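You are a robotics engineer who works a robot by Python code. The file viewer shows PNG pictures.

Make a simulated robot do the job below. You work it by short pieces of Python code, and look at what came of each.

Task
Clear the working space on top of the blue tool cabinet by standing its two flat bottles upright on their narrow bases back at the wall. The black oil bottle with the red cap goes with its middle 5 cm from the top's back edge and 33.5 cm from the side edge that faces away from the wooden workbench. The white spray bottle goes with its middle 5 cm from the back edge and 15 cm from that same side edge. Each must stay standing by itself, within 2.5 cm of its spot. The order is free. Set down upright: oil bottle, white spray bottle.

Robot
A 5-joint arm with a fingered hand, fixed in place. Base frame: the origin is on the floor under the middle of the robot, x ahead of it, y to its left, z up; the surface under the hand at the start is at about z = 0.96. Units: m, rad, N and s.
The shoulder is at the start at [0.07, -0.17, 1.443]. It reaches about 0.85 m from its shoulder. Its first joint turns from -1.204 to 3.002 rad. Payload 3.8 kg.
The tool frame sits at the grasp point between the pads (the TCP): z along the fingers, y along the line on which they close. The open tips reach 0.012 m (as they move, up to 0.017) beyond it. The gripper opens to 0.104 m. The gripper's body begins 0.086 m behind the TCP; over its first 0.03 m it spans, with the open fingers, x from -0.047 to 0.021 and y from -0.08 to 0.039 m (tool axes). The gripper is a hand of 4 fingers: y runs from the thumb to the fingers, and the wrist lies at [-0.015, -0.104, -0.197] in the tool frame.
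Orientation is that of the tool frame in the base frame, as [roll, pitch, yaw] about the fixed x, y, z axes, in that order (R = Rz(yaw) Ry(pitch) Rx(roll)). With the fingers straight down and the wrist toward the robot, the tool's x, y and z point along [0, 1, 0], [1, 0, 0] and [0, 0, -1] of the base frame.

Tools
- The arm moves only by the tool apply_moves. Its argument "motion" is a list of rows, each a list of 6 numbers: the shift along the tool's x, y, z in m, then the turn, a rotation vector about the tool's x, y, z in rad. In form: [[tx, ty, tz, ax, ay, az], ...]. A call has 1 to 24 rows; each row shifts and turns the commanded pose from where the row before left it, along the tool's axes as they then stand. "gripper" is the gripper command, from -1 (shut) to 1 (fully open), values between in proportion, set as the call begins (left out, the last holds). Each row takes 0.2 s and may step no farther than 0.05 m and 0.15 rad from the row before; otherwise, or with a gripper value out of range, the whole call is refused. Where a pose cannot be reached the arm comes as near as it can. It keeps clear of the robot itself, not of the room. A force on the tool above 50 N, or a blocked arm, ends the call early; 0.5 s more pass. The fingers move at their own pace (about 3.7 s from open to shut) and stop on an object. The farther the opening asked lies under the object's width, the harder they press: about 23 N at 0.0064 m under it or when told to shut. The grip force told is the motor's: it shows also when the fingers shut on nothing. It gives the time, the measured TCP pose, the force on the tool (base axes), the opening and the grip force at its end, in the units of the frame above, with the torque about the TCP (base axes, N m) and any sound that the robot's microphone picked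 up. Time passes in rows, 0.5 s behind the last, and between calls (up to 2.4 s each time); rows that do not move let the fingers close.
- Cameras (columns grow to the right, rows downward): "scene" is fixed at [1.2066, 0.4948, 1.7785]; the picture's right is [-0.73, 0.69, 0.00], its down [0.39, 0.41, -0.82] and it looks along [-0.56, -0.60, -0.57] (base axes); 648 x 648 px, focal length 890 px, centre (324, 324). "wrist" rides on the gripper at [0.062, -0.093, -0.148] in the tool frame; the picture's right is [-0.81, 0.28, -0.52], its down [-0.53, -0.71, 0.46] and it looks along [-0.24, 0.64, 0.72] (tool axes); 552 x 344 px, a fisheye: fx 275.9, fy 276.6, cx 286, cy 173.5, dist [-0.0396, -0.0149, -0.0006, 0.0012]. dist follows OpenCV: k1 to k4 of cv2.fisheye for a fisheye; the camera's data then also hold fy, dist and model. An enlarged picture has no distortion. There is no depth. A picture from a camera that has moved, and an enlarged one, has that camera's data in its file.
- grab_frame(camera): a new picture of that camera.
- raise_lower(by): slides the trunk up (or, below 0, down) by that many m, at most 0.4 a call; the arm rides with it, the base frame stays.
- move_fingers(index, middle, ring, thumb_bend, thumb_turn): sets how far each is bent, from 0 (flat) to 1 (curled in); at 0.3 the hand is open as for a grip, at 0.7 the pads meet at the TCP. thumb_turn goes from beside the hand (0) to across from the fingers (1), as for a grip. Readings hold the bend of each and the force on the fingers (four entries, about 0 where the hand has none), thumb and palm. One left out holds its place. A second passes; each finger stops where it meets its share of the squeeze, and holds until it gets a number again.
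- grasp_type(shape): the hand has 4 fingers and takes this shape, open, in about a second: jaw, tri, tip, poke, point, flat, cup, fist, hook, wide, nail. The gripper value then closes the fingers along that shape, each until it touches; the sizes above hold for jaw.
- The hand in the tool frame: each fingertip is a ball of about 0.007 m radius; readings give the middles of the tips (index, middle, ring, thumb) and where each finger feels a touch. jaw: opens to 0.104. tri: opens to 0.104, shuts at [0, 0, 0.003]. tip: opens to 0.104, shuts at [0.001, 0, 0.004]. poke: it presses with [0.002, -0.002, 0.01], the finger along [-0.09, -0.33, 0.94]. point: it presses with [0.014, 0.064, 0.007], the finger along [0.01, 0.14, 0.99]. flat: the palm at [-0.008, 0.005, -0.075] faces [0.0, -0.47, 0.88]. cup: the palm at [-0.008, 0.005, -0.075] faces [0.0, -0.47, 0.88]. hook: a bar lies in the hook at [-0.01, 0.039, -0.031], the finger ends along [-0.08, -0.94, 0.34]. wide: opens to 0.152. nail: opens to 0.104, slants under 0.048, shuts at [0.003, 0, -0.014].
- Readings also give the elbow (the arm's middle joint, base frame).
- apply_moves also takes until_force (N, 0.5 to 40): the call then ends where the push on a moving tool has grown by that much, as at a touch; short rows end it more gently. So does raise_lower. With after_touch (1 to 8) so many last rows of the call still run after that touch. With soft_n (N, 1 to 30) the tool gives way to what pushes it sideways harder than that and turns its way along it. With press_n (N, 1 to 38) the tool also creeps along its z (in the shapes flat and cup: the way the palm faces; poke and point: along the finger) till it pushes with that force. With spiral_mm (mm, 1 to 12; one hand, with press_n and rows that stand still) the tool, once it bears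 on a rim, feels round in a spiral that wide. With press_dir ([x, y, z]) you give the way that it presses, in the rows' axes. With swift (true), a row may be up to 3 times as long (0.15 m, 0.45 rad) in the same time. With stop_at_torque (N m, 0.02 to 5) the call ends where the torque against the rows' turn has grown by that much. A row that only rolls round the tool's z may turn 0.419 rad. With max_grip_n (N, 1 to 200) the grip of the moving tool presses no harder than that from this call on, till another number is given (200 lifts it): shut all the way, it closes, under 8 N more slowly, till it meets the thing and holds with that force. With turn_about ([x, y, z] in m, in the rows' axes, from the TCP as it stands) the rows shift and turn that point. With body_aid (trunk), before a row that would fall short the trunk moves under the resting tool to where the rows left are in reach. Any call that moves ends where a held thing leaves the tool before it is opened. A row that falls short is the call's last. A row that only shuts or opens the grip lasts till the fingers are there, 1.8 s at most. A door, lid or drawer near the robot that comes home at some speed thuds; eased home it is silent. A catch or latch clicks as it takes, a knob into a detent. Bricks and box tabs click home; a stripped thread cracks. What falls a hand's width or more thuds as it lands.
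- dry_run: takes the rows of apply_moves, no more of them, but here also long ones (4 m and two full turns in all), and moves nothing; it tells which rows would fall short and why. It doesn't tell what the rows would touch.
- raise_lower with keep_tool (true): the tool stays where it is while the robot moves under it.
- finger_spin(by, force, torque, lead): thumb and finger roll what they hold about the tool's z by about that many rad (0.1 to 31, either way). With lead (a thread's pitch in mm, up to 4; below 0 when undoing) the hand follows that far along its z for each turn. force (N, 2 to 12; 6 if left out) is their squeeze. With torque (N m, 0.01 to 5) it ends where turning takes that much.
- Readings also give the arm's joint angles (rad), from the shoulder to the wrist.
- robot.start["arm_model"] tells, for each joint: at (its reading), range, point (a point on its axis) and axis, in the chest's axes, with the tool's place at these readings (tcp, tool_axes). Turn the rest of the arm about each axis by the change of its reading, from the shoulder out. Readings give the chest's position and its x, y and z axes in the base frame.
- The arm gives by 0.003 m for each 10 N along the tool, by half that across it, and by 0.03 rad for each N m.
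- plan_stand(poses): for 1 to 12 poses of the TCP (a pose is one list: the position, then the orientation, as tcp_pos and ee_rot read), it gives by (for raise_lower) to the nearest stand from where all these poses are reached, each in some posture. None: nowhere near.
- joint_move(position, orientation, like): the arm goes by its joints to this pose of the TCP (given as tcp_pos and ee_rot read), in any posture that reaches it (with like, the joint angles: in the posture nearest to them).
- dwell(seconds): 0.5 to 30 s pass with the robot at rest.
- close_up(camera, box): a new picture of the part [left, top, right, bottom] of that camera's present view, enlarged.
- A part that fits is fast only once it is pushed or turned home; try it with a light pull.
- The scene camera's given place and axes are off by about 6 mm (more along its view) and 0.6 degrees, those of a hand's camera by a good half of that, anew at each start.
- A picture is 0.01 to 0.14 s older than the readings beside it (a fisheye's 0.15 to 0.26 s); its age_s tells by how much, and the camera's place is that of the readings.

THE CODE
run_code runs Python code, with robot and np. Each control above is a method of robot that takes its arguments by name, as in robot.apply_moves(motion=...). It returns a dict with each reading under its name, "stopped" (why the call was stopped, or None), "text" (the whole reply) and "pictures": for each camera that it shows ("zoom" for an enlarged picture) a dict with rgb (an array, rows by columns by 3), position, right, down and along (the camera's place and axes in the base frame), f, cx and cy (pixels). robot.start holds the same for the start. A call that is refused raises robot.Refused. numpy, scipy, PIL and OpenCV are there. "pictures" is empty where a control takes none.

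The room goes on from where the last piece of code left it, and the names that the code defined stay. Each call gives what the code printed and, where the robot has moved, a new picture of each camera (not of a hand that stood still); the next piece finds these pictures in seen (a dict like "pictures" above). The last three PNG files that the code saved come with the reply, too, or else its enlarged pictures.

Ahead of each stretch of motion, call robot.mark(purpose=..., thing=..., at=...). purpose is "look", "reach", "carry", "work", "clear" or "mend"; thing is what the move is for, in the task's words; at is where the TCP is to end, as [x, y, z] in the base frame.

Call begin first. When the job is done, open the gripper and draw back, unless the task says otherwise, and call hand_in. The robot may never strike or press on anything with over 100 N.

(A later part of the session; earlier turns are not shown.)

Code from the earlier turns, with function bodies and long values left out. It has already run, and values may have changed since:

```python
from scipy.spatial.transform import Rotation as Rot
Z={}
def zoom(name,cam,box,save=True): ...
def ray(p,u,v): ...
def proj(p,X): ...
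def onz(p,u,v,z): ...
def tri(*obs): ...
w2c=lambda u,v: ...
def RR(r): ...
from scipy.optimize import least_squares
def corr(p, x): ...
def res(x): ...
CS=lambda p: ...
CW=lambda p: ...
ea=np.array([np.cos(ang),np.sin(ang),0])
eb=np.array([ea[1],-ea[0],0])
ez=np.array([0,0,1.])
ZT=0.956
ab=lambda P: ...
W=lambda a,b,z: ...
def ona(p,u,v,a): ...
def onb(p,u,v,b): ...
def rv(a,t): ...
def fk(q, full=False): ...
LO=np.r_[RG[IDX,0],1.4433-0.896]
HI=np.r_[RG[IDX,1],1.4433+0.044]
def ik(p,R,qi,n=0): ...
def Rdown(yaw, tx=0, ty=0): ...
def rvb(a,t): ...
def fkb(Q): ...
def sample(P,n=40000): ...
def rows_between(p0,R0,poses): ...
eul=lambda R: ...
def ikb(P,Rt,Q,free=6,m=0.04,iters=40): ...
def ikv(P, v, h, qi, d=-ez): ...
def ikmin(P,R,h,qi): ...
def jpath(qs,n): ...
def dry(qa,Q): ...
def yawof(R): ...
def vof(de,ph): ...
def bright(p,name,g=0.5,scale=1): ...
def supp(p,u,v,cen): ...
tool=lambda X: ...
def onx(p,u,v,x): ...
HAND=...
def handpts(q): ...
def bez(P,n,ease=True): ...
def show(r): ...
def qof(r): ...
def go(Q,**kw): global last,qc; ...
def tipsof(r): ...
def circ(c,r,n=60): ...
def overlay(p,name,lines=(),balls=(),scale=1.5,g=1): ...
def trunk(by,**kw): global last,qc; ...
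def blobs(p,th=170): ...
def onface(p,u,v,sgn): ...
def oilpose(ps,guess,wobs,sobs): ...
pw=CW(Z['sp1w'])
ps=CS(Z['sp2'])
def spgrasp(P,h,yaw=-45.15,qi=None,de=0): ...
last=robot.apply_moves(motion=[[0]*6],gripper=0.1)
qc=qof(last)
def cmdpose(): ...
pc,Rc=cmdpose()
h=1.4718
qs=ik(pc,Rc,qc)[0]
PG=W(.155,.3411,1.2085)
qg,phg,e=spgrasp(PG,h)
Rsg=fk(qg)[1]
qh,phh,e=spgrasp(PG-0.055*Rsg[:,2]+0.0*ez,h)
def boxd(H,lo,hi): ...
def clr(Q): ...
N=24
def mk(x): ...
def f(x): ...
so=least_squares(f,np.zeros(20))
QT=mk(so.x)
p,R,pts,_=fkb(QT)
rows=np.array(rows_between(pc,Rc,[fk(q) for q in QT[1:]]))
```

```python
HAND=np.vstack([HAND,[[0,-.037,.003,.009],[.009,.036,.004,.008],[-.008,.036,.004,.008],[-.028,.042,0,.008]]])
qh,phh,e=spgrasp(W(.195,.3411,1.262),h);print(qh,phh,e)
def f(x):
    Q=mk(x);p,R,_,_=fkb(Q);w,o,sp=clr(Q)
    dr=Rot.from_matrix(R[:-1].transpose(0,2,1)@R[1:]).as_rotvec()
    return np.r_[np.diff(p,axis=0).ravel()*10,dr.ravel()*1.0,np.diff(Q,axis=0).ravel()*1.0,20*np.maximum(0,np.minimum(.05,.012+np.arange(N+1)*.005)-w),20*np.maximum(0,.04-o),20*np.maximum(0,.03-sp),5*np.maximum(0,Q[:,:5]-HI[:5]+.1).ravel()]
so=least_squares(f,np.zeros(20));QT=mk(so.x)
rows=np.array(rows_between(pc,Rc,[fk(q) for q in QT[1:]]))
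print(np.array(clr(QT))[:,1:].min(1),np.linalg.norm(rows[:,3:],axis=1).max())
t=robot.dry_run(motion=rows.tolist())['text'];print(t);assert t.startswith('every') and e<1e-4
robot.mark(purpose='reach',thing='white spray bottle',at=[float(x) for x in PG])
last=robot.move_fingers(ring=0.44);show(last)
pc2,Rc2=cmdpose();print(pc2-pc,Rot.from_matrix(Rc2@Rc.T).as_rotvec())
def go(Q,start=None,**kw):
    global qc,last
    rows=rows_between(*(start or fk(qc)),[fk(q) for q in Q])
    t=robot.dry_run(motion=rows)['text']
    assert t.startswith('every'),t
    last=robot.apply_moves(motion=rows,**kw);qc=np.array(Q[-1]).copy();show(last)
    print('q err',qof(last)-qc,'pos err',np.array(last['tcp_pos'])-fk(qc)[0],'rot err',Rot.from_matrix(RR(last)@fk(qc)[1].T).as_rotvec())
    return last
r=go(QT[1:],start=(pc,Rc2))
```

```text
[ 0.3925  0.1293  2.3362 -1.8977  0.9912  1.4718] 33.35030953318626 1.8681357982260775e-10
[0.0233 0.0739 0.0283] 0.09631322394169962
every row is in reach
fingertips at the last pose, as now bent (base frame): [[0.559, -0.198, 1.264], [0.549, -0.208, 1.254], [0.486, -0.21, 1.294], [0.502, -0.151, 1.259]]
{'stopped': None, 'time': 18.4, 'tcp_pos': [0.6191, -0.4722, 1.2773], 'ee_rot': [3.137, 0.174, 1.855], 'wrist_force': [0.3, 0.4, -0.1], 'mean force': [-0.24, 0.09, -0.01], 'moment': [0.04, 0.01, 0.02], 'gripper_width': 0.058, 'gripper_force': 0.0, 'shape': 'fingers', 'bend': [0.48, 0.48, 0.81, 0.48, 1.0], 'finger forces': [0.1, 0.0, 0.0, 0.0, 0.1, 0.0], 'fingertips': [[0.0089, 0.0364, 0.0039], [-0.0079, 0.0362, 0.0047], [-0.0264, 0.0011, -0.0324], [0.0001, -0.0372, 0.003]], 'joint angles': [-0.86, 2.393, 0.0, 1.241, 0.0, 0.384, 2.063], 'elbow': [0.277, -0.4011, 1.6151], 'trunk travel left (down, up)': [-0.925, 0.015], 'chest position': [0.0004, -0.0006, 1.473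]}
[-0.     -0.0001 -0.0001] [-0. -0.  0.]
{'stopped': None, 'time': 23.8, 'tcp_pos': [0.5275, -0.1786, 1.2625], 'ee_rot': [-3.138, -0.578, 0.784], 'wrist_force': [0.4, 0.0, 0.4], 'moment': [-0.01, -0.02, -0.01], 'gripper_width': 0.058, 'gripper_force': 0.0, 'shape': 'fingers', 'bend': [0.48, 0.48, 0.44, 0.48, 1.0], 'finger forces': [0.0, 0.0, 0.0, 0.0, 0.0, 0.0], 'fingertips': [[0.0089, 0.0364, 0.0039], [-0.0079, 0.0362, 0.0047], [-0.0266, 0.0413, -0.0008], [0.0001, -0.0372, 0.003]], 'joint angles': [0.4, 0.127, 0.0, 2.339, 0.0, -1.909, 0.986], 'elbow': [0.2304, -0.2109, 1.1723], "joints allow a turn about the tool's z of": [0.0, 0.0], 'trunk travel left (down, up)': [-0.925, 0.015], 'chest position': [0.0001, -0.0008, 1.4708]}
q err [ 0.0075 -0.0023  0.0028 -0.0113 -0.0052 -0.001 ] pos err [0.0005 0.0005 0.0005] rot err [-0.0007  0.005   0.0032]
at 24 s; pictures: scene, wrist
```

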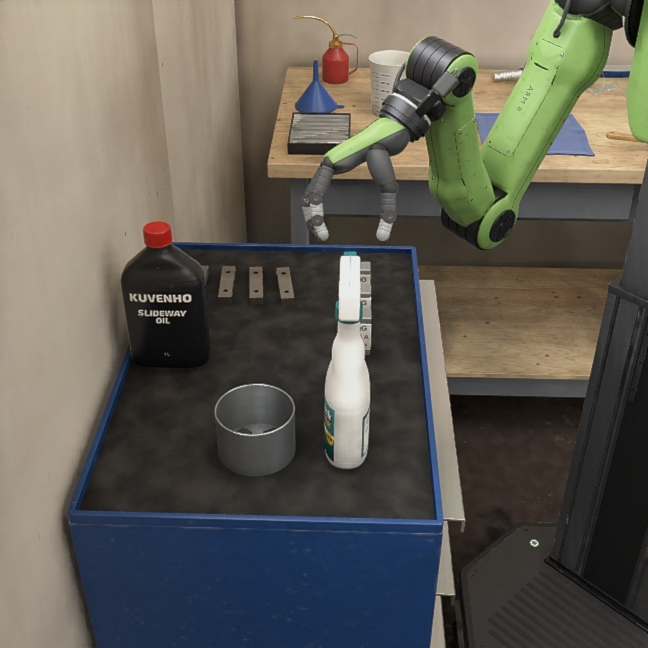

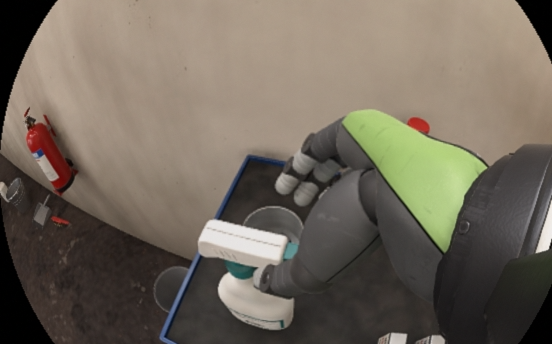

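```python
prof=[(.1195,1.2201),(.1098,1.1893),(.1155,1.1846),(.1307,1.1944),(.1545,1.1963),(.1909,1.2069),(.1939,1.2264),(.1195,1.2201)]
LS=[np.array([W(a_,b_,z_) for a_,z_ in prof]) for b_ in(.3295,.353)]+[np.array([W(.1243,.3408,1.2267),W(.1971,.3411,1.2267)]),circ(W(.150,.3411,1.165),.0165)]
def sell(a_,b_,z_,A=.05,B=.0297,n=2.6):
    t=np.linspace(0,2*np.pi,80);return np.array([W(a_+A*np.sign(np.cos(u))*abs(np.cos(u))**(2/n),b_+B*np.sign(np.sin(u))*abs(np.sin(u))**(2/n),z_) for u in t])
LS+=[sell(.152,.3411,.96),sell(.152,.3411,1.06)]
overlay(CW(zoom('h1w','wrist',[180,160,350,340],False)),'h1w',LS,tipsof(last),scale=2)
overlay(CS(zoom('h1s','scene',[270,170,440,340],False)),'h1s',LS,tipsof(last))
print('floor-wall',[ab(onz(CW(seen['wrist']),u,v,0)) for u,v in[(190,262),(150,247),(100,222)]])
```

```text
h1w (552, 552, 3) {'position': array([ 0.4401, -0.1342,  1.42  ]), 'right': array([-0.4825, -0.8758, -0.0125]), 'down': array([-0.645 ,  0.3649, -0.6714]), 'along': array([ 0.5926, -0.3159, -0.7409]), 'f': 681.3, 'cx': 346.2, 'cy': 35.0, 'age_s': 0.193}
h1s (648, 648, 3) {'position': array([1.2066, 0.4948, 1.7785]), 'right': array([-0.7279,  0.6857,  0.    ]), 'down': array([ 0.3887,  0.4125, -0.8239]), 'along': array([-0.5649, -0.5996, -0.5668]), 'f': 3393.2, 'cx': 205.8, 'cy': 587.0, 'age_s': 0.094}
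floor-wall [array([-0.4951,  0.0128,  0.    ]), array([-0.7998,  0.0228, -0.    ]), array([-1.3287,  0.0208,  0.    ])]
at 24 s; pictures: h1w.png, h1s.png
```

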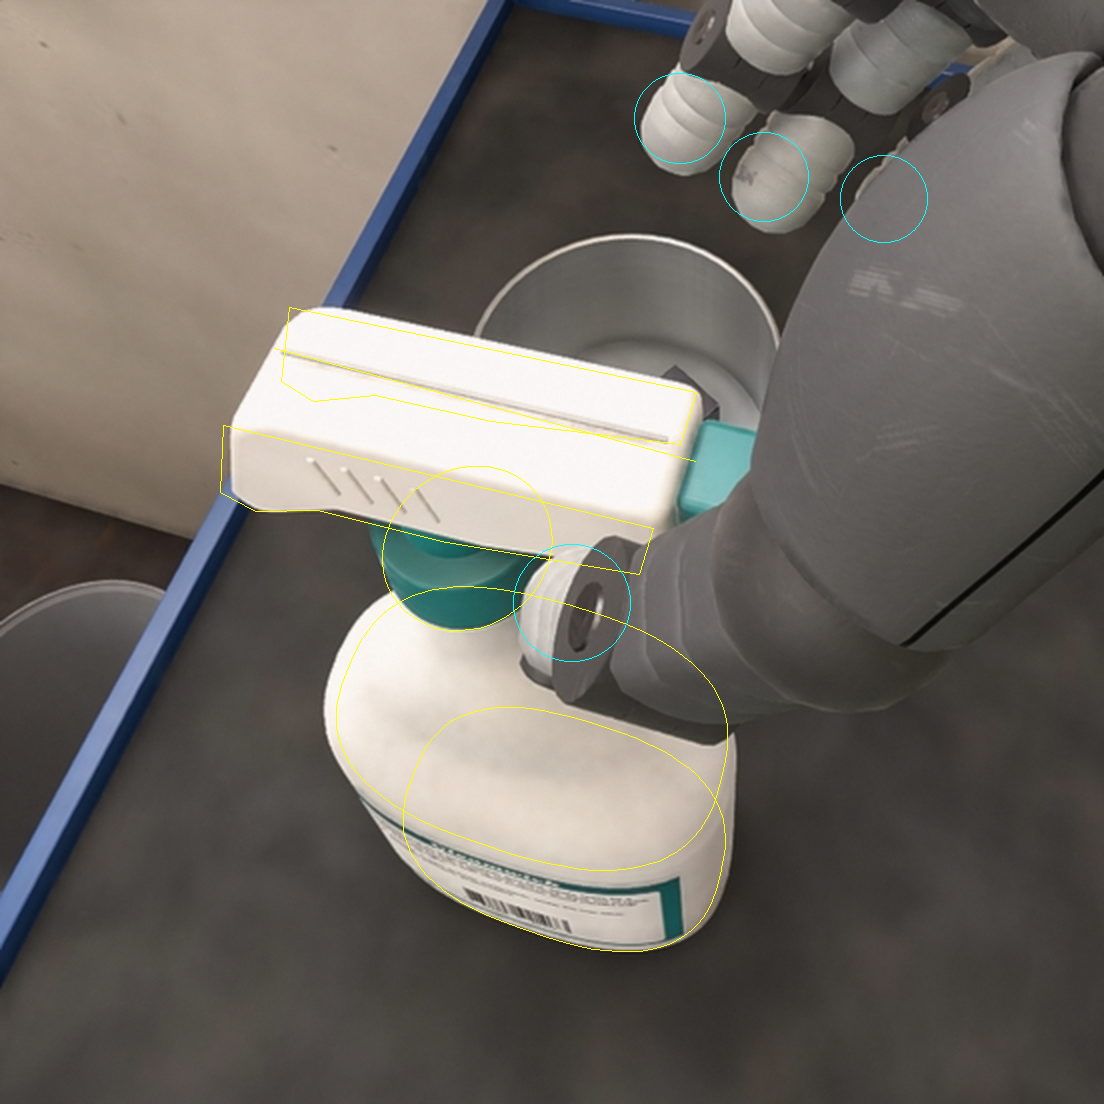

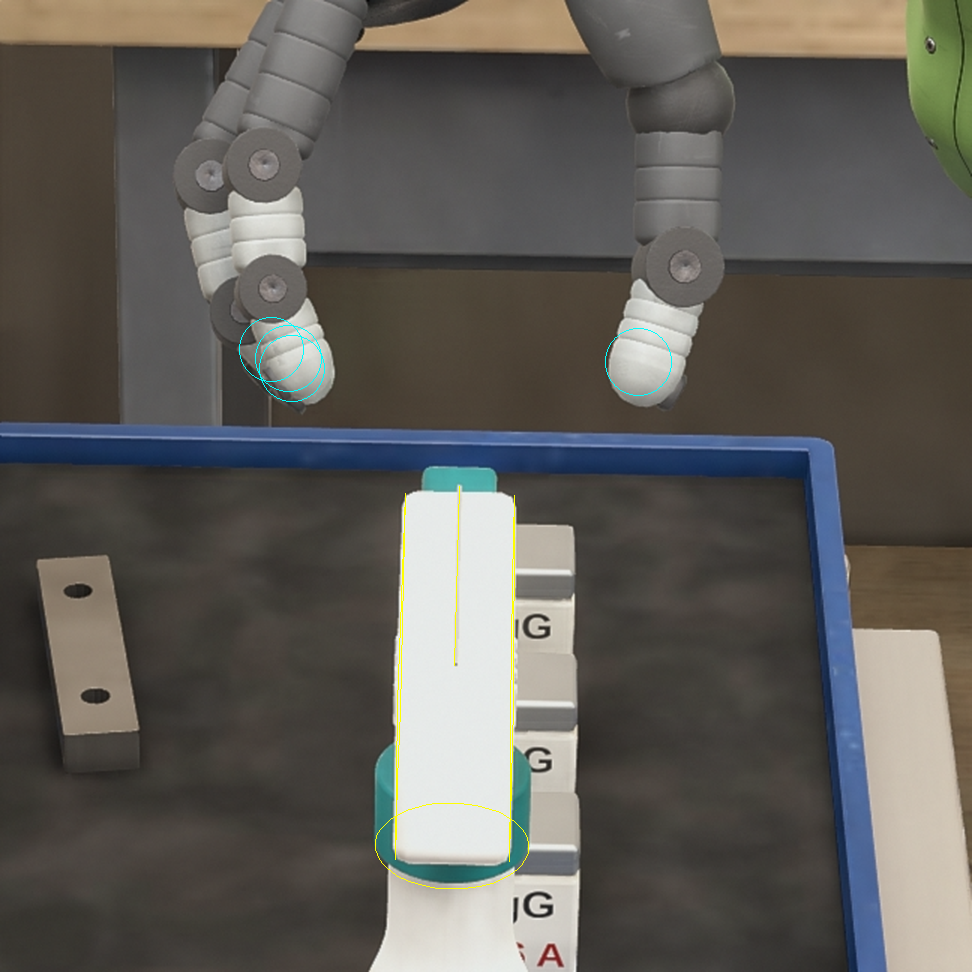

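```python
PG=W(.1535,.3408,1.210)
PP,tt=bez([fk(qc)[0],PG],6)
Q=[]
for P in PP:
    q,ph,e=spgrasp(P,h);assert e<1e-4;Q.append(q)
phg=ph;print(phg)
r=go(Q)
last=robot.move_fingers(index=.7,middle=.7,thumb_bend=.7);show(last)
overlay(CW(zoom('h2w','wrist',[180,130,350,310],False)),'h2w',LS,tipsof(last),scale=2)
overlay(CS(zoom('h2s','scene',[285,215,415,345],False)),'h2s',LS,tipsof(last))
```

```text
43.44238967359308
{'stopped': None, 'time': 25.5, 'tcp_pos': [0.5552, -0.1501, 1.2086], 'ee_rot': [-3.138, -0.756, 0.781], 'wrist_force': [0.4, 0.3, -0.2], 'moment': [-0.02, 0.0, -0.05], 'gripper_width': 0.058, 'gripper_force': 0.1, 'shape': 'fingers', 'bend': [0.48, 0.48, 0.44, 0.48, 1.0], 'finger forces': [0.1, 0.0, 0.1, 0.1, 0.1, 0.0], 'fingertips': [[0.0089, 0.0364, 0.0039], [-0.0079, 0.0362, 0.0047], [-0.0266, 0.0413, -0.0008], [0.0001, -0.0372, 0.003]], 'joint angles': [0.216, 0.051, 0.0, 2.222, 0.0, -1.489, 1.066], 'elbow': [0.1688, -0.1874, 1.1437], "joints allow a turn about the tool's z of": [0.0, 0.0], 'trunk travel left (down, up)': [-0.925, 0.015], 'chest position': [0.0003, -0.0005, 1.4708]}
q err [-0.0015 -0.0018  0.0066 -0.0071 -0.0024 -0.001 ] pos err [-0.0015 -0.     -0.0014] rot err [0.0003 0.0034 0.0007]
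{'stopped': None, 'time': 27.4, 'tcp_pos': [0.5553, -0.1503, 1.2091], 'ee_rot': [3.141, -0.759, 0.784], 'wrist_force': [-1.7, -0.6, 1.8], 'mean force': [-0.32, 0.2, 0.78], 'moment': [-0.06, -0.03, -0.03], 'gripper_width': 0.0196, 'gripper_force': 11.4, 'shape': 'fingers', 'bend': [0.54, 0.54, 0.44, 0.69, 1.0], 'finger forces': [4.0, 7.3, 0.0, 0.1, 11.6, 0.0], 'fingertips': [[0.0078, 0.0238, 0.0068], [-0.0117, 0.0236, 0.0077], [-0.0266, 0.0413, -0.0008], [0.0002, -0.0102, 0.0029]], 'touch': [[0.0066, 0.0186, 0.0071], [-0.011, 0.0206, 0.0069], None, [0.0003, -0.0051, 0.0041]], 'joint angles': [0.218, 0.051, 0.0, 2.22, 0.0, -1.487, 1.066], 'elbow': [0.1688, -0.1874, 1.1437], 'trunk travel left (down, up)': [-0.925, 0.015], 'chest position': [-0.0004, 0.0004, 1.4696]}
h2w (552, 552, 3) {'position': array([ 0.4506, -0.1246,  1.3581]), 'right': array([-0.4734, -0.8622, -0.1803]), 'down': array([-0.5571,  0.4516, -0.6969]), 'along': array([ 0.6823, -0.2295, -0.6942]), 'f': 733.5, 'cx': 346.4, 'cy': 123.3, 'age_s': 0.193}
h2s (648, 648, 3) {'position': array([1.2066, 0.4948, 1.7785]), 'right': array([-0.7279,  0.6857,  0.    ]), 'down': array([ 0.3887,  0.4125, -0.8239]), 'along': array([-0.5649, -0.5996, -0.5668]), 'f': 4437.2, 'cx': 194.4, 'cy': 543.3, 'age_s': 0.094}
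at 27 s; pictures: scene, wrist, h2w.png, h2s.png
```

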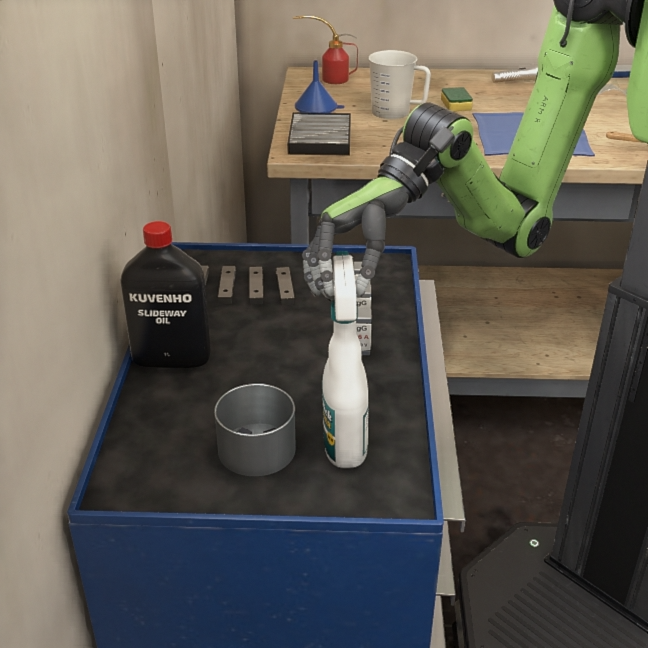

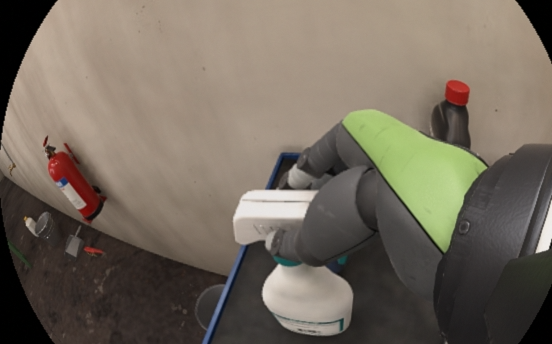

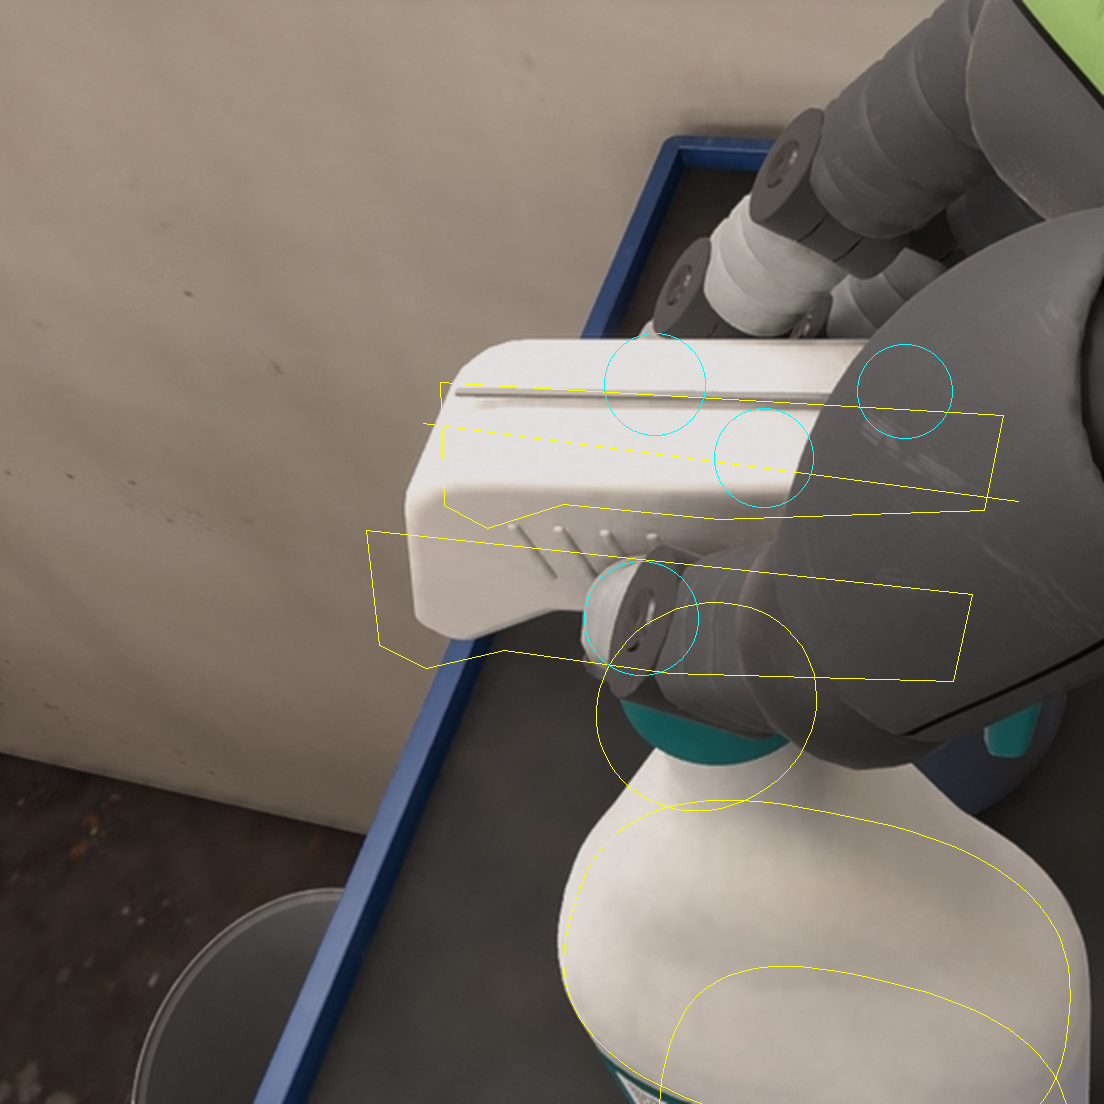

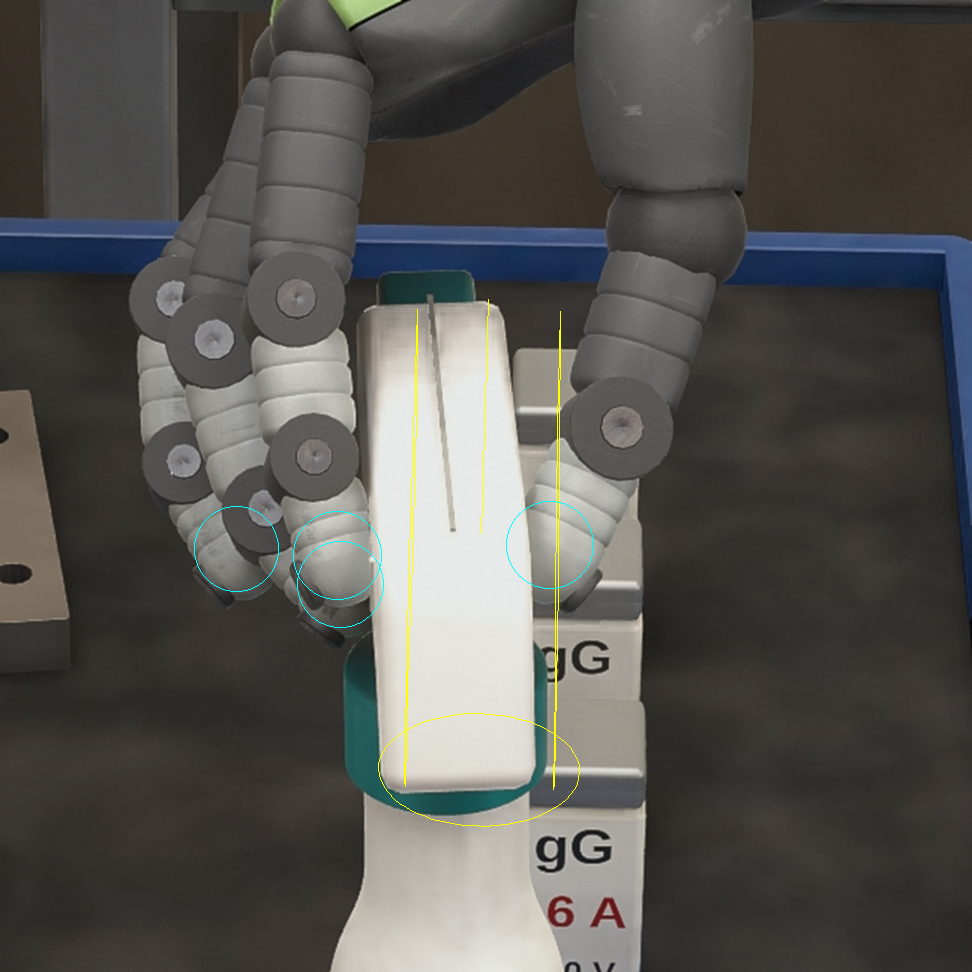

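```python
last=robot.move_fingers(index=.8,middle=.8,thumb_bend=.78);show(last)
overlay(CW(zoom('h3w','wrist',[180,130,350,310],False)),'h3w',LS,tipsof(last),scale=2)
overlay(CS(zoom('h3s','scene',[285,215,415,345],False)),'h3s',LS,tipsof(last))
print(ab(tipsof(last)))
```

```text
{'stopped': None, 'time': 28.3, 'tcp_pos': [0.5553, -0.1503, 1.209], 'ee_rot': [3.142, -0.759, 0.785], 'wrist_force': [-1.1, -0.7, 3.6], 'mean force': [-0.86, -0.22, 2.46], 'moment': [-0.03, -0.07, -0.06], 'gripper_width': 0.0189, 'gripper_force': 14.7, 'shape': 'fingers', 'bend': [0.54, 0.54, 0.44, 0.69, 1.0], 'finger forces': [6.9, 7.7, 0.0, 0.1, 14.9, 0.1], 'fingertips': [[0.007, 0.0242, 0.0069], [-0.0117, 0.0236, 0.0077], [-0.0266, 0.0413, -0.0008], [0.0002, -0.0102, 0.0029]], 'touch': [[0.0078, 0.0185, 0.0075], [-0.0108, 0.0202, 0.0076], None, [-0.0003, -0.005, 0.003]], 'joint angles': [0.218, 0.051, 0.0, 2.22, 0.0, -1.485, 1.066], 'elbow': [0.1688, -0.1874, 1.1437], 'trunk travel left (down, up)': [-0.925, 0.015], 'chest position': [-0.0003, 0.0004, 1.4696]}
h3w (552, 552, 3) {'position': array([ 0.4506, -0.1245,  1.358 ]), 'right': array([-0.4732, -0.8624, -0.1802]), 'down': array([-0.5571,  0.4514, -0.697 ]), 'along': array([ 0.6824, -0.2294, -0.6941]), 'f': 733.5, 'cx': 346.4, 'cy': 123.3, 'age_s': 0.192}
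h3s (648, 648, 3) {'position': array([1.2066, 0.4948, 1.7785]), 'right': array([-0.7279,  0.6857,  0.    ]), 'down': array([ 0.3887,  0.4125, -0.8239]), 'along': array([-0.5649, -0.5996, -0.5668]), 'f': 4437.2, 'cx': 194.4, 'cy': 543.3, 'age_s': 0.061}
[[0.1447 0.3174 1.2088]
 [0.1578 0.318  1.1954]
 [0.1744 0.3003 1.1913]
 [0.1525 0.3518 1.207 ]]
at 28 s; pictures: scene, wrist, h3w.png, h3s.png
```

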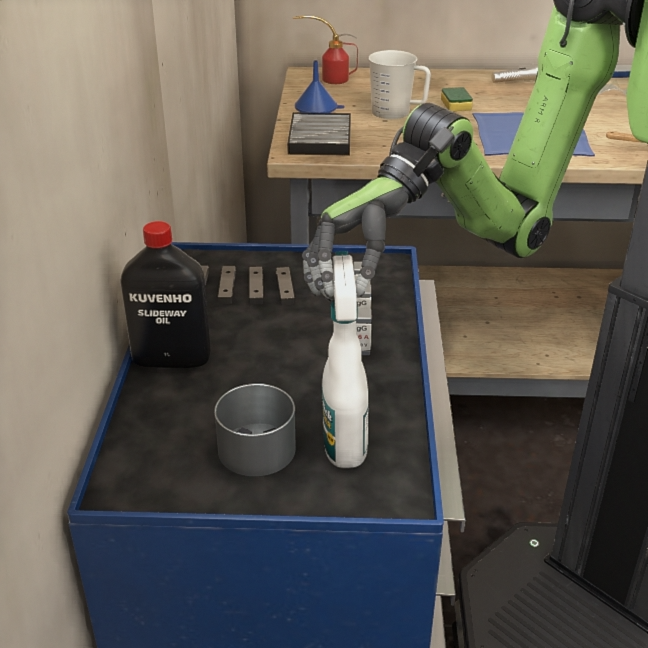

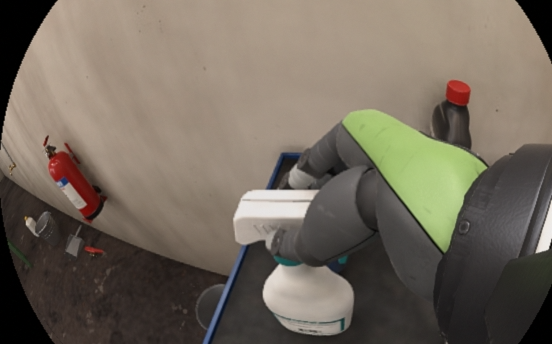

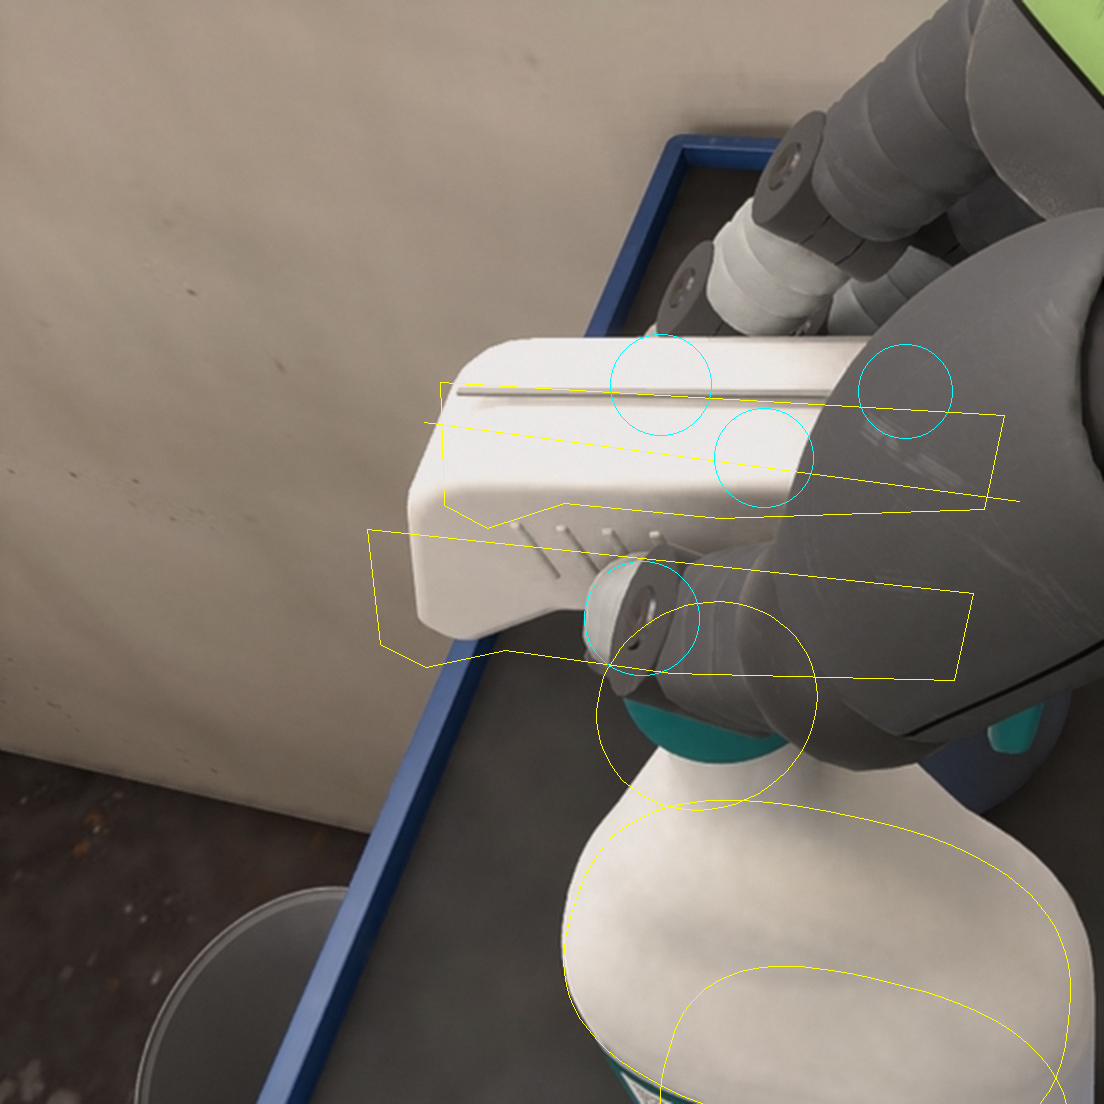

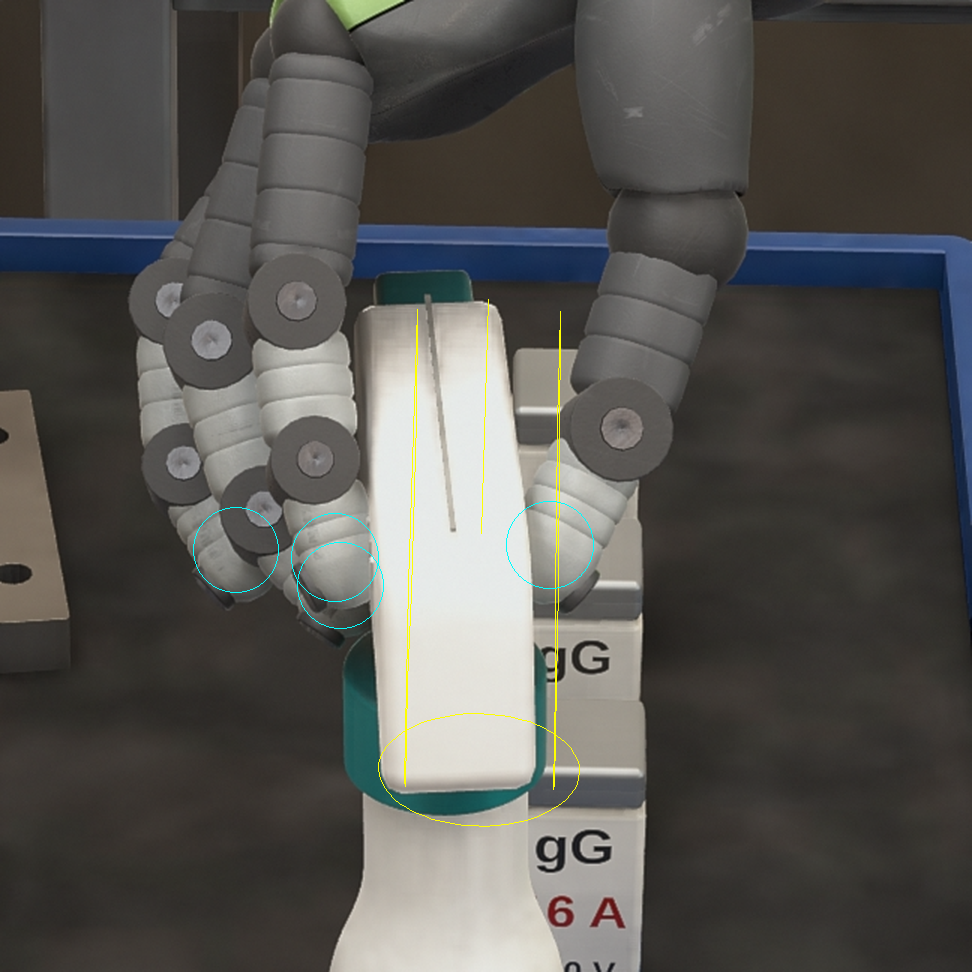

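```python
robot.mark(purpose='carry',thing='white spray bottle',at=[float(x) for x in W(.153,.058,1.21)])
vs=vof(0,phg);pa=fk(qc)[0];rsg=last
Q=[];q=qc
for dz in(.001,.003,.006,.010,.015,.019,.021):
    q,e=ikv(pa+dz*ez,vs,h,q);Q.append(q)
r=go(Q)
overlay(CW(zoom('h4w','wrist',[180,130,350,310],False)),'h4w',[],tipsof(last),scale=2)
overlay(CS(zoom('h4s','scene',[220,220,480,480],False)),'h4s',[],tipsof(last))
```

```text
{'stopped': None, 'time': 30.1, 'tcp_pos': [0.558, -0.1509, 1.228], 'ee_rot': [-3.138, -0.754, 0.78], 'wrist_force': [0.2, 0.7, -8.4], 'moment': [0.08, 0.07, -0.04], 'gripper_width': 0.0191, 'gripper_force': 14.1, 'shape': 'fingers', 'bend': [0.55, 0.53, 0.44, 0.69, 1.0], 'finger forces': [6.1, 8.1, 0.0, 0.1, 14.2, 0.0], 'fingertips': [[0.0075, 0.0236, 0.0068], [-0.0112, 0.0242, 0.0085], [-0.0266, 0.0413, -0.0008], [-0.0028, -0.0085, 0.0032]], 'touch': [[0.0057, 0.0178, 0.0052], [-0.0117, 0.0203, 0.008], None, [-0.0017, -0.0053, 0.0028]], 'joint angles': [0.269, 0.052, 0.0, 2.244, 0.0, -1.566, 1.065], 'elbow': [0.1898, -0.1883, 1.1532], "joints allow a turn about the tool's z of": [0.0, 0.0], 'trunk travel left (down, up)': [-0.925, 0.015], 'chest position': [-0.0004, 0.0003, 1.4699]}
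q err [ 0.0022 -0.0008 -0.0003 -0.0058 -0.0026 -0.0019] pos err [ 0.0013 -0.0008 -0.003 ] rot err [-0.0011  0.0048  0.0018]
h4w (552, 552, 3) {'position': array([ 0.4528, -0.1243,  1.3784]), 'right': array([-0.4761, -0.8609, -0.1791]), 'down': array([-0.5587,  0.4535, -0.6945]), 'along': array([ 0.6791, -0.2306, -0.6969]), 'f': 733.5, 'cx': 346.4, 'cy': 123.3, 'age_s': 0.192}
h4s (648, 648, 3) {'position': array([1.2066, 0.4948, 1.7785]), 'right': array([-0.7279,  0.6857,  0.    ]), 'down': array([ 0.3887,  0.4125, -0.8239]), 'along': array([-0.5649, -0.5996, -0.5668]), 'f': 2218.6, 'cx': 259.2, 'cy': 259.2, 'age_s': 0.06}
at 30 s; pictures: scene, wrist, h4w.png, h4s.png
```

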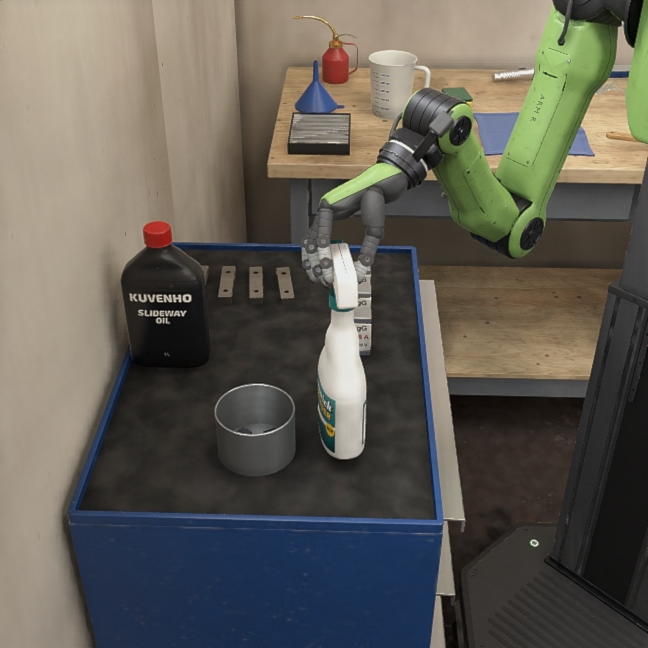

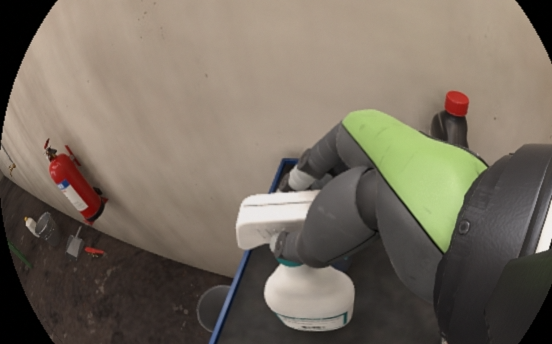

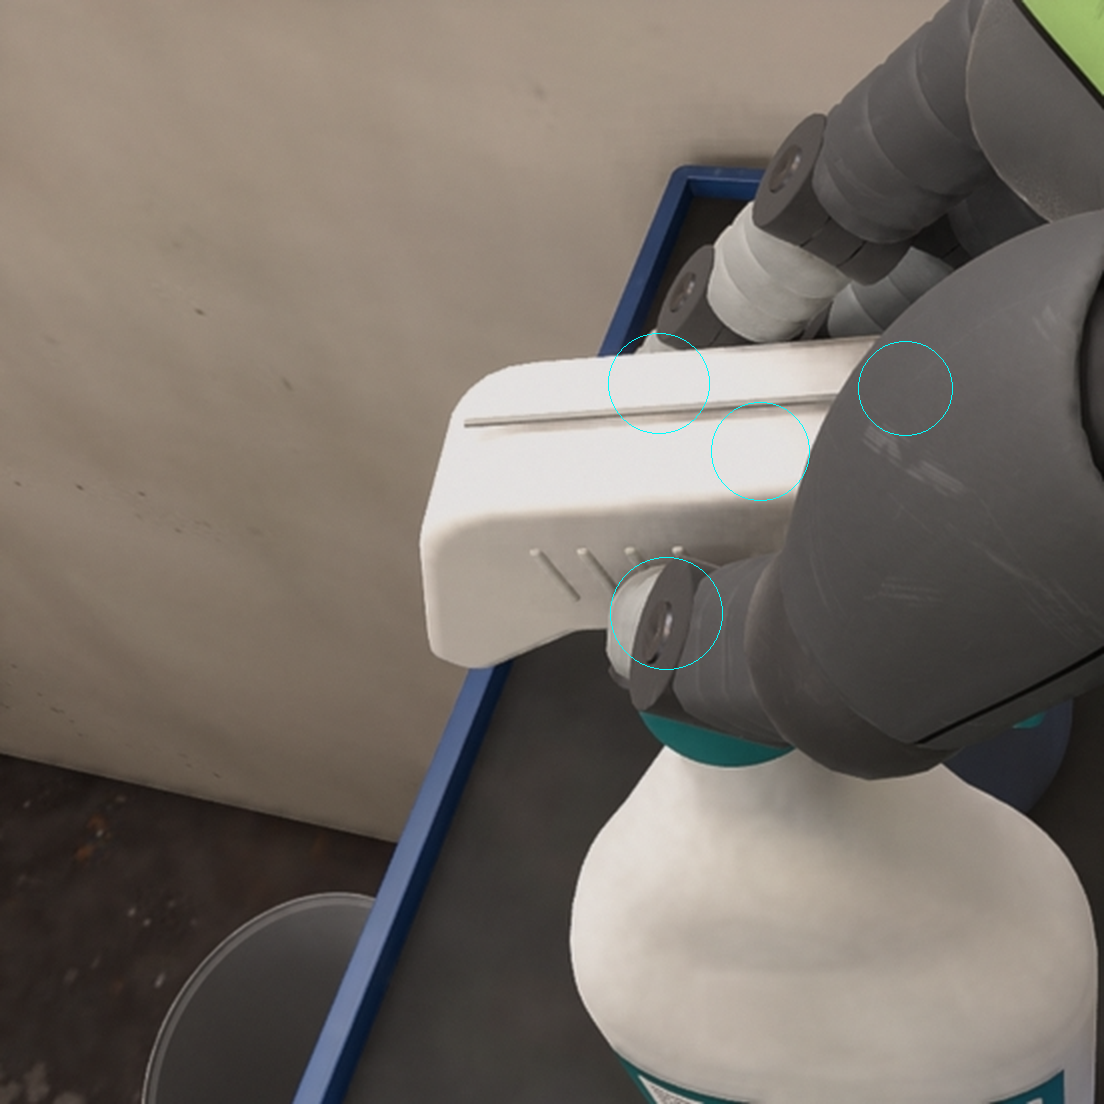

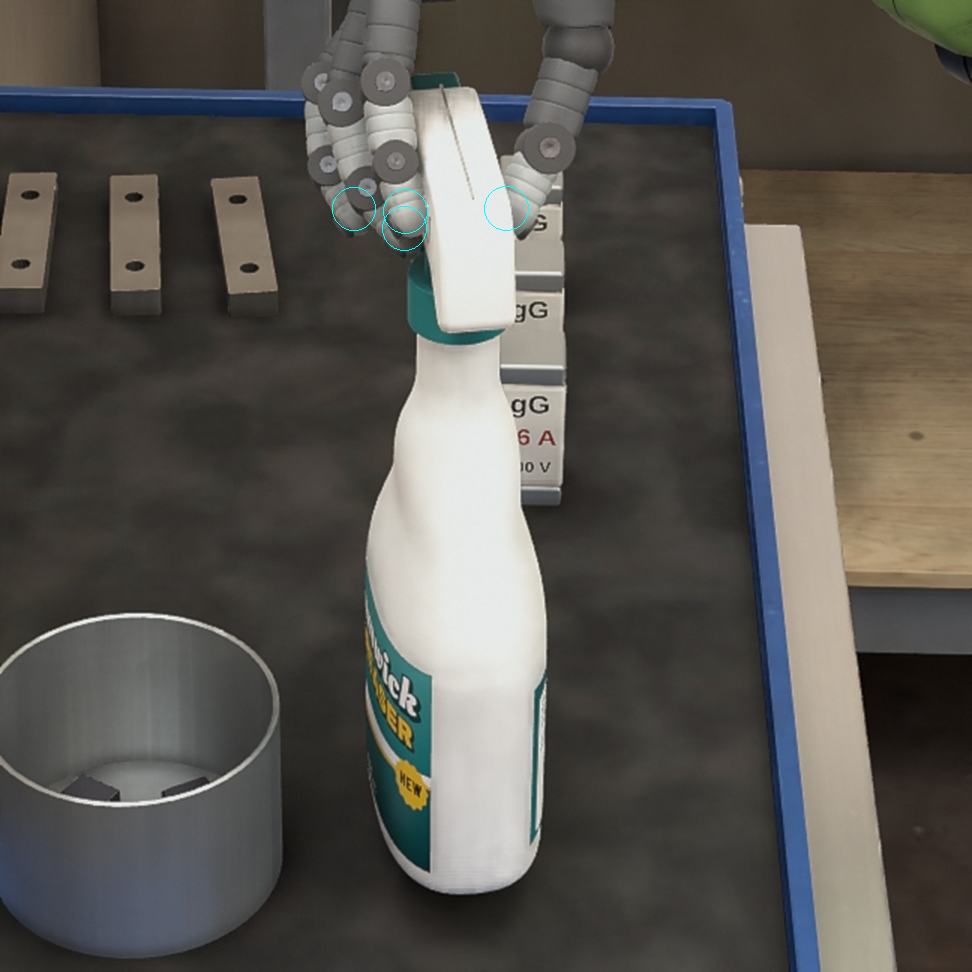

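```python
ph1=CW(Z['h1w'])
SC=W(.151,.3411,ZT)
FT={}
FT['sr'],e1=tri((ps,328,247),(ph1,282/2,352/2),(pw,96,225));FT['sf'],e2=tri((ps,332,61),(ph1,668/2,439/2));print(e1,e2)
FT['r1']=onb(ph1,310/2,460/2,.3532);FT['r4']=onb(ph1,415/2,489/2,.3532)
def onbody(p,u,v,A=.0505,B=.0297,n=2.6):
    o,d=ray(p,u,v);t=np.linspace(.1,1.6,30000);X=o+t[:,None]*d;H=ab(X)
    g=abs((H[:,0]-.151)/A)**n+abs((H[:,1]-.3411)/B)**n
    return X[np.argmax(g<1)]
psp=CS(Z['spray'])
FT['lt']=onbody(psp,282,461);FT['lb']=onbody(psp,281,600)
FT['wt']=onbody(ph1,680/2,876/2);FT['wb']=onbody(ph1,684/2,938/2)
for k in FT: print(k,ab(FT[k]))
def TS(x,X): return (np.atleast_2d(X)-SC)@(Rot.from_rotvec(x[3]*ea+x[4]*eb)*Rot.from_rotvec(x[5]*ez)).as_matrix().T+W(*x[:3])
def sppose(obs,x0):
    f=lambda x:np.concatenate([(proj(p,TS(x,FT[k]))[0]-np.array(uv)/sc)/(1 if p['f']>1500 else 2) for p,sc,k,uv in obs])
    so=least_squares(f,x0,x_scale=.01);x=so.x;print(so.fun.round(1));print('base',x[:3],'rot a,b,z',np.degrees(x[3:]));return x
a_=CS(Z['h4s']);b_=CW(Z['h4w'])
xsn=sppose([(a_,1.5,'sr',(473,198)),(a_,1.5,'sf',(441,87)),(a_,1.5,'lt',(432,675)),(a_,1.5,'lb',(430,872)),
(b_,2,'sr',(465,423)),(b_,2,'r1',(535,552)),(b_,2,'r4',(678,550)),(b_,2,'wt',(1061,1071))],[.15,.34,.97,0,0,.1])
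```

```text
[0.0004, 0.0006, 0.0007] [0.0006, 0.0006]
sr [0.125  0.3408 1.2265]
sf [0.1922 0.3406 1.2295]
r1 [0.1345 0.3532 1.2163]
r4 [0.1533 0.3532 1.2165]
lt [0.1046 0.3251 1.0542]
lb [0.1046 0.3253 0.9665]
wt [0.196  0.3588 1.0321]
wb [0.1958 0.359  0.9546]
[ 0.4  0.3 -1.7 -1.9 -0.9  0.9 -0.3 -0.1 -1.6  0.7 -0.1  0.4  1.2  0.1 -0.5  1.9]
base [0.1521 0.3333 0.9732] rot a,b,z [-0.0807  0.0921 10.4993]
at 30 s; pictures: none, as the robot has not moved
```

```python
pa=ab(fk(qc)[0]);pe=np.array([.149,.058,1.232])
C=[pa,[pa[0],pa[1]+.002,1.325],[.152,.33,1.335],[.151,.2,1.315],[.15,.075,1.335],[.149,.058,1.31],pe]
D=np.vstack([pa,bez(C,600,False)[0]]);sl=np.r_[0,np.cumsum(np.linalg.norm(np.diff(D,axis=0),axis=1))]
vel=np.minimum(1,np.minimum(np.arange(1,25)/5.5,np.arange(24,0,-1)/5.5));u=np.cumsum(vel)/vel.sum()*sl[-1]
PP=np.stack([np.interp(u,sl,D[:,j]) for j in range(3)],1)
Q=[];q=qc
for P in PP:
    q,e=ikv(W(*P),vs,h,q);assert e<1e-4;Q.append(q)
Q=np.array(Q)
tinclr=np.hypot(np.maximum(abs(PP[:,1]-.007-.22)-.05-.034,0),np.maximum(PP[:,2]-.258-1.026,0))
print(np.c_[PP,Q[:,:5],tinclr,np.array(clr(Q)[:2]).T].round(3))
assert tinclr.min()>.018
r=go(Q)
overlay(CW(zoom('h5w','wrist',[180,130,380,340],False)),'h5w',[],tipsof(last),scale=2)
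overlay(CS(zoom('h5s','scene',[20,220,280,480],False)),'h5s',[],tipsof(last))
```

```text
[[ 0.153  0.341  1.235  0.276  0.053  2.249 -1.574  1.067  0.03   0.274  0.188]
 [ 0.153  0.341  1.242  0.295  0.052  2.258 -1.602  1.067  0.03   0.274  0.191]
 [ 0.153  0.341  1.253  0.324  0.053  2.27  -1.643  1.066  0.03   0.274  0.194]
 [ 0.153  0.339  1.268  0.366  0.055  2.28  -1.696  1.068  0.028  0.273  0.199]
 [ 0.153  0.335  1.286  0.423  0.062  2.281 -1.754  1.075  0.024  0.268  0.203]
 [ 0.153  0.323  1.302  0.484  0.083  2.258 -1.793  1.095  0.022  0.256  0.203]
 [ 0.152  0.305  1.312  0.531  0.111  2.214 -1.799  1.123  0.028  0.239  0.197]
 [ 0.152  0.285  1.317  0.566  0.14   2.161 -1.784  1.151  0.033  0.22   0.189]
 [ 0.152  0.265  1.32   0.595  0.168  2.102 -1.759  1.176  0.036  0.201  0.181]
 [ 0.152  0.244  1.322  0.622  0.193  2.041 -1.728  1.198  0.038  0.181  0.174]
 [ 0.151  0.224  1.322  0.648  0.216  1.976 -1.693  1.216  0.038  0.162  0.168]
 [ 0.151  0.203  1.322  0.673  0.236  1.908 -1.655  1.232  0.038  0.142  0.163]
 [ 0.151  0.183  1.322  0.699  0.255  1.836 -1.613  1.244  0.038  0.122  0.161]
 [ 0.151  0.162  1.32   0.726  0.271  1.761 -1.568  1.254  0.036  0.102  0.159]
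 [ 0.15   0.142  1.318  0.753  0.286  1.682 -1.52   1.26   0.034  0.083  0.157]
 [ 0.15   0.122  1.315  0.78   0.298  1.599 -1.466  1.265  0.037  0.063  0.154]
 [ 0.15   0.102  1.309  0.806  0.309  1.512 -1.407  1.267  0.048  0.044  0.15 ]
 [ 0.15   0.083  1.3    0.828  0.318  1.423 -1.341  1.268  0.062  0.026  0.143]
 [ 0.149  0.069  1.286  0.835  0.323  1.344 -1.27   1.269  0.074  0.012  0.132]
 [ 0.149  0.061  1.269  0.826  0.324  1.293 -1.211  1.273  0.082  0.004  0.12 ]
 [ 0.149  0.059  1.254  0.811  0.324  1.266 -1.169  1.277  0.084  0.002  0.11 ]
 [ 0.149  0.058  1.243  0.798  0.322  1.249 -1.14   1.28   0.085  0.001  0.103]
 [ 0.149  0.058  1.236  0.788  0.322  1.239 -1.12   1.282  0.085  0.001  0.099]
 [ 0.149  0.058  1.232  0.783  0.321  1.235 -1.111  1.283  0.085  0.001  0.098]]
{'stopped': None, 'time': 36.2, 'tcp_pos': [0.7587, -0.3465, 1.2329], 'ee_rot': [-3.137, -0.755, 0.434], 'wrist_force': [-0.2, -0.9, -8.5], 'moment': [0.09, 0.01, -0.01], 'gripper_width': 0.0191, 'gripper_force': 14.3, 'shape': 'fingers', 'bend': [0.55, 0.53, 0.44, 0.69, 1.0], 'finger forces': [6.0, 8.2, 0.0, 0.0, 14.3, 0.0], 'fingertips': [[0.0075, 0.0236, 0.0068], [-0.0112, 0.0242, 0.0085], [-0.0266, 0.0413, -0.0008], [-0.0028, -0.0085, 0.0032]], 'touch': [[0.0059, 0.0179, 0.0064], [-0.0124, 0.0208, 0.0085], None, [-0.0029, -0.005, 0.0021]], 'joint angles': [0.78, 0.321, 0.0, 1.255, 0.0, -1.129, 1.283], 'elbow': [0.3213, -0.2752, 1.2629], "joints allow a turn about the tool's z of": [0.0, 0.0], 'trunk travel left (down, up)': [-0.925, 0.015], 'chest position': [0.0001, -0.0001, 1.4699]}
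q err [-0.0035  0.      0.0204 -0.0182 -0.0001 -0.0019] pos err [-0.0006  0.0009  0.0009] rot err [0.0017 0.0043 0.0008]
h5w (552, 552, 3) {'position': array([ 0.6687, -0.2879,  1.3821]), 'right': array([-0.7382, -0.65  , -0.1804]), 'down': array([-0.3719,  0.6152, -0.6951]), 'along': array([ 0.5628, -0.4461, -0.6959]), 'f': 595.5, 'cx': 294.5, 'cy': 100.1, 'age_s': 0.205}
h5s (648, 648, 3) {'position': array([1.2066, 0.4948, 1.7785]), 'right': array([-0.7279,  0.6857,  0.    ]), 'down': array([ 0.3887,  0.4125, -0.8239]), 'along': array([-0.5649, -0.5996, -0.5668]), 'f': 2218.6, 'cx': 757.7, 'cy': 259.2, 'age_s': 0.073}
at 36 s; pictures: scene, wrist, h5w.png, h5s.png
```

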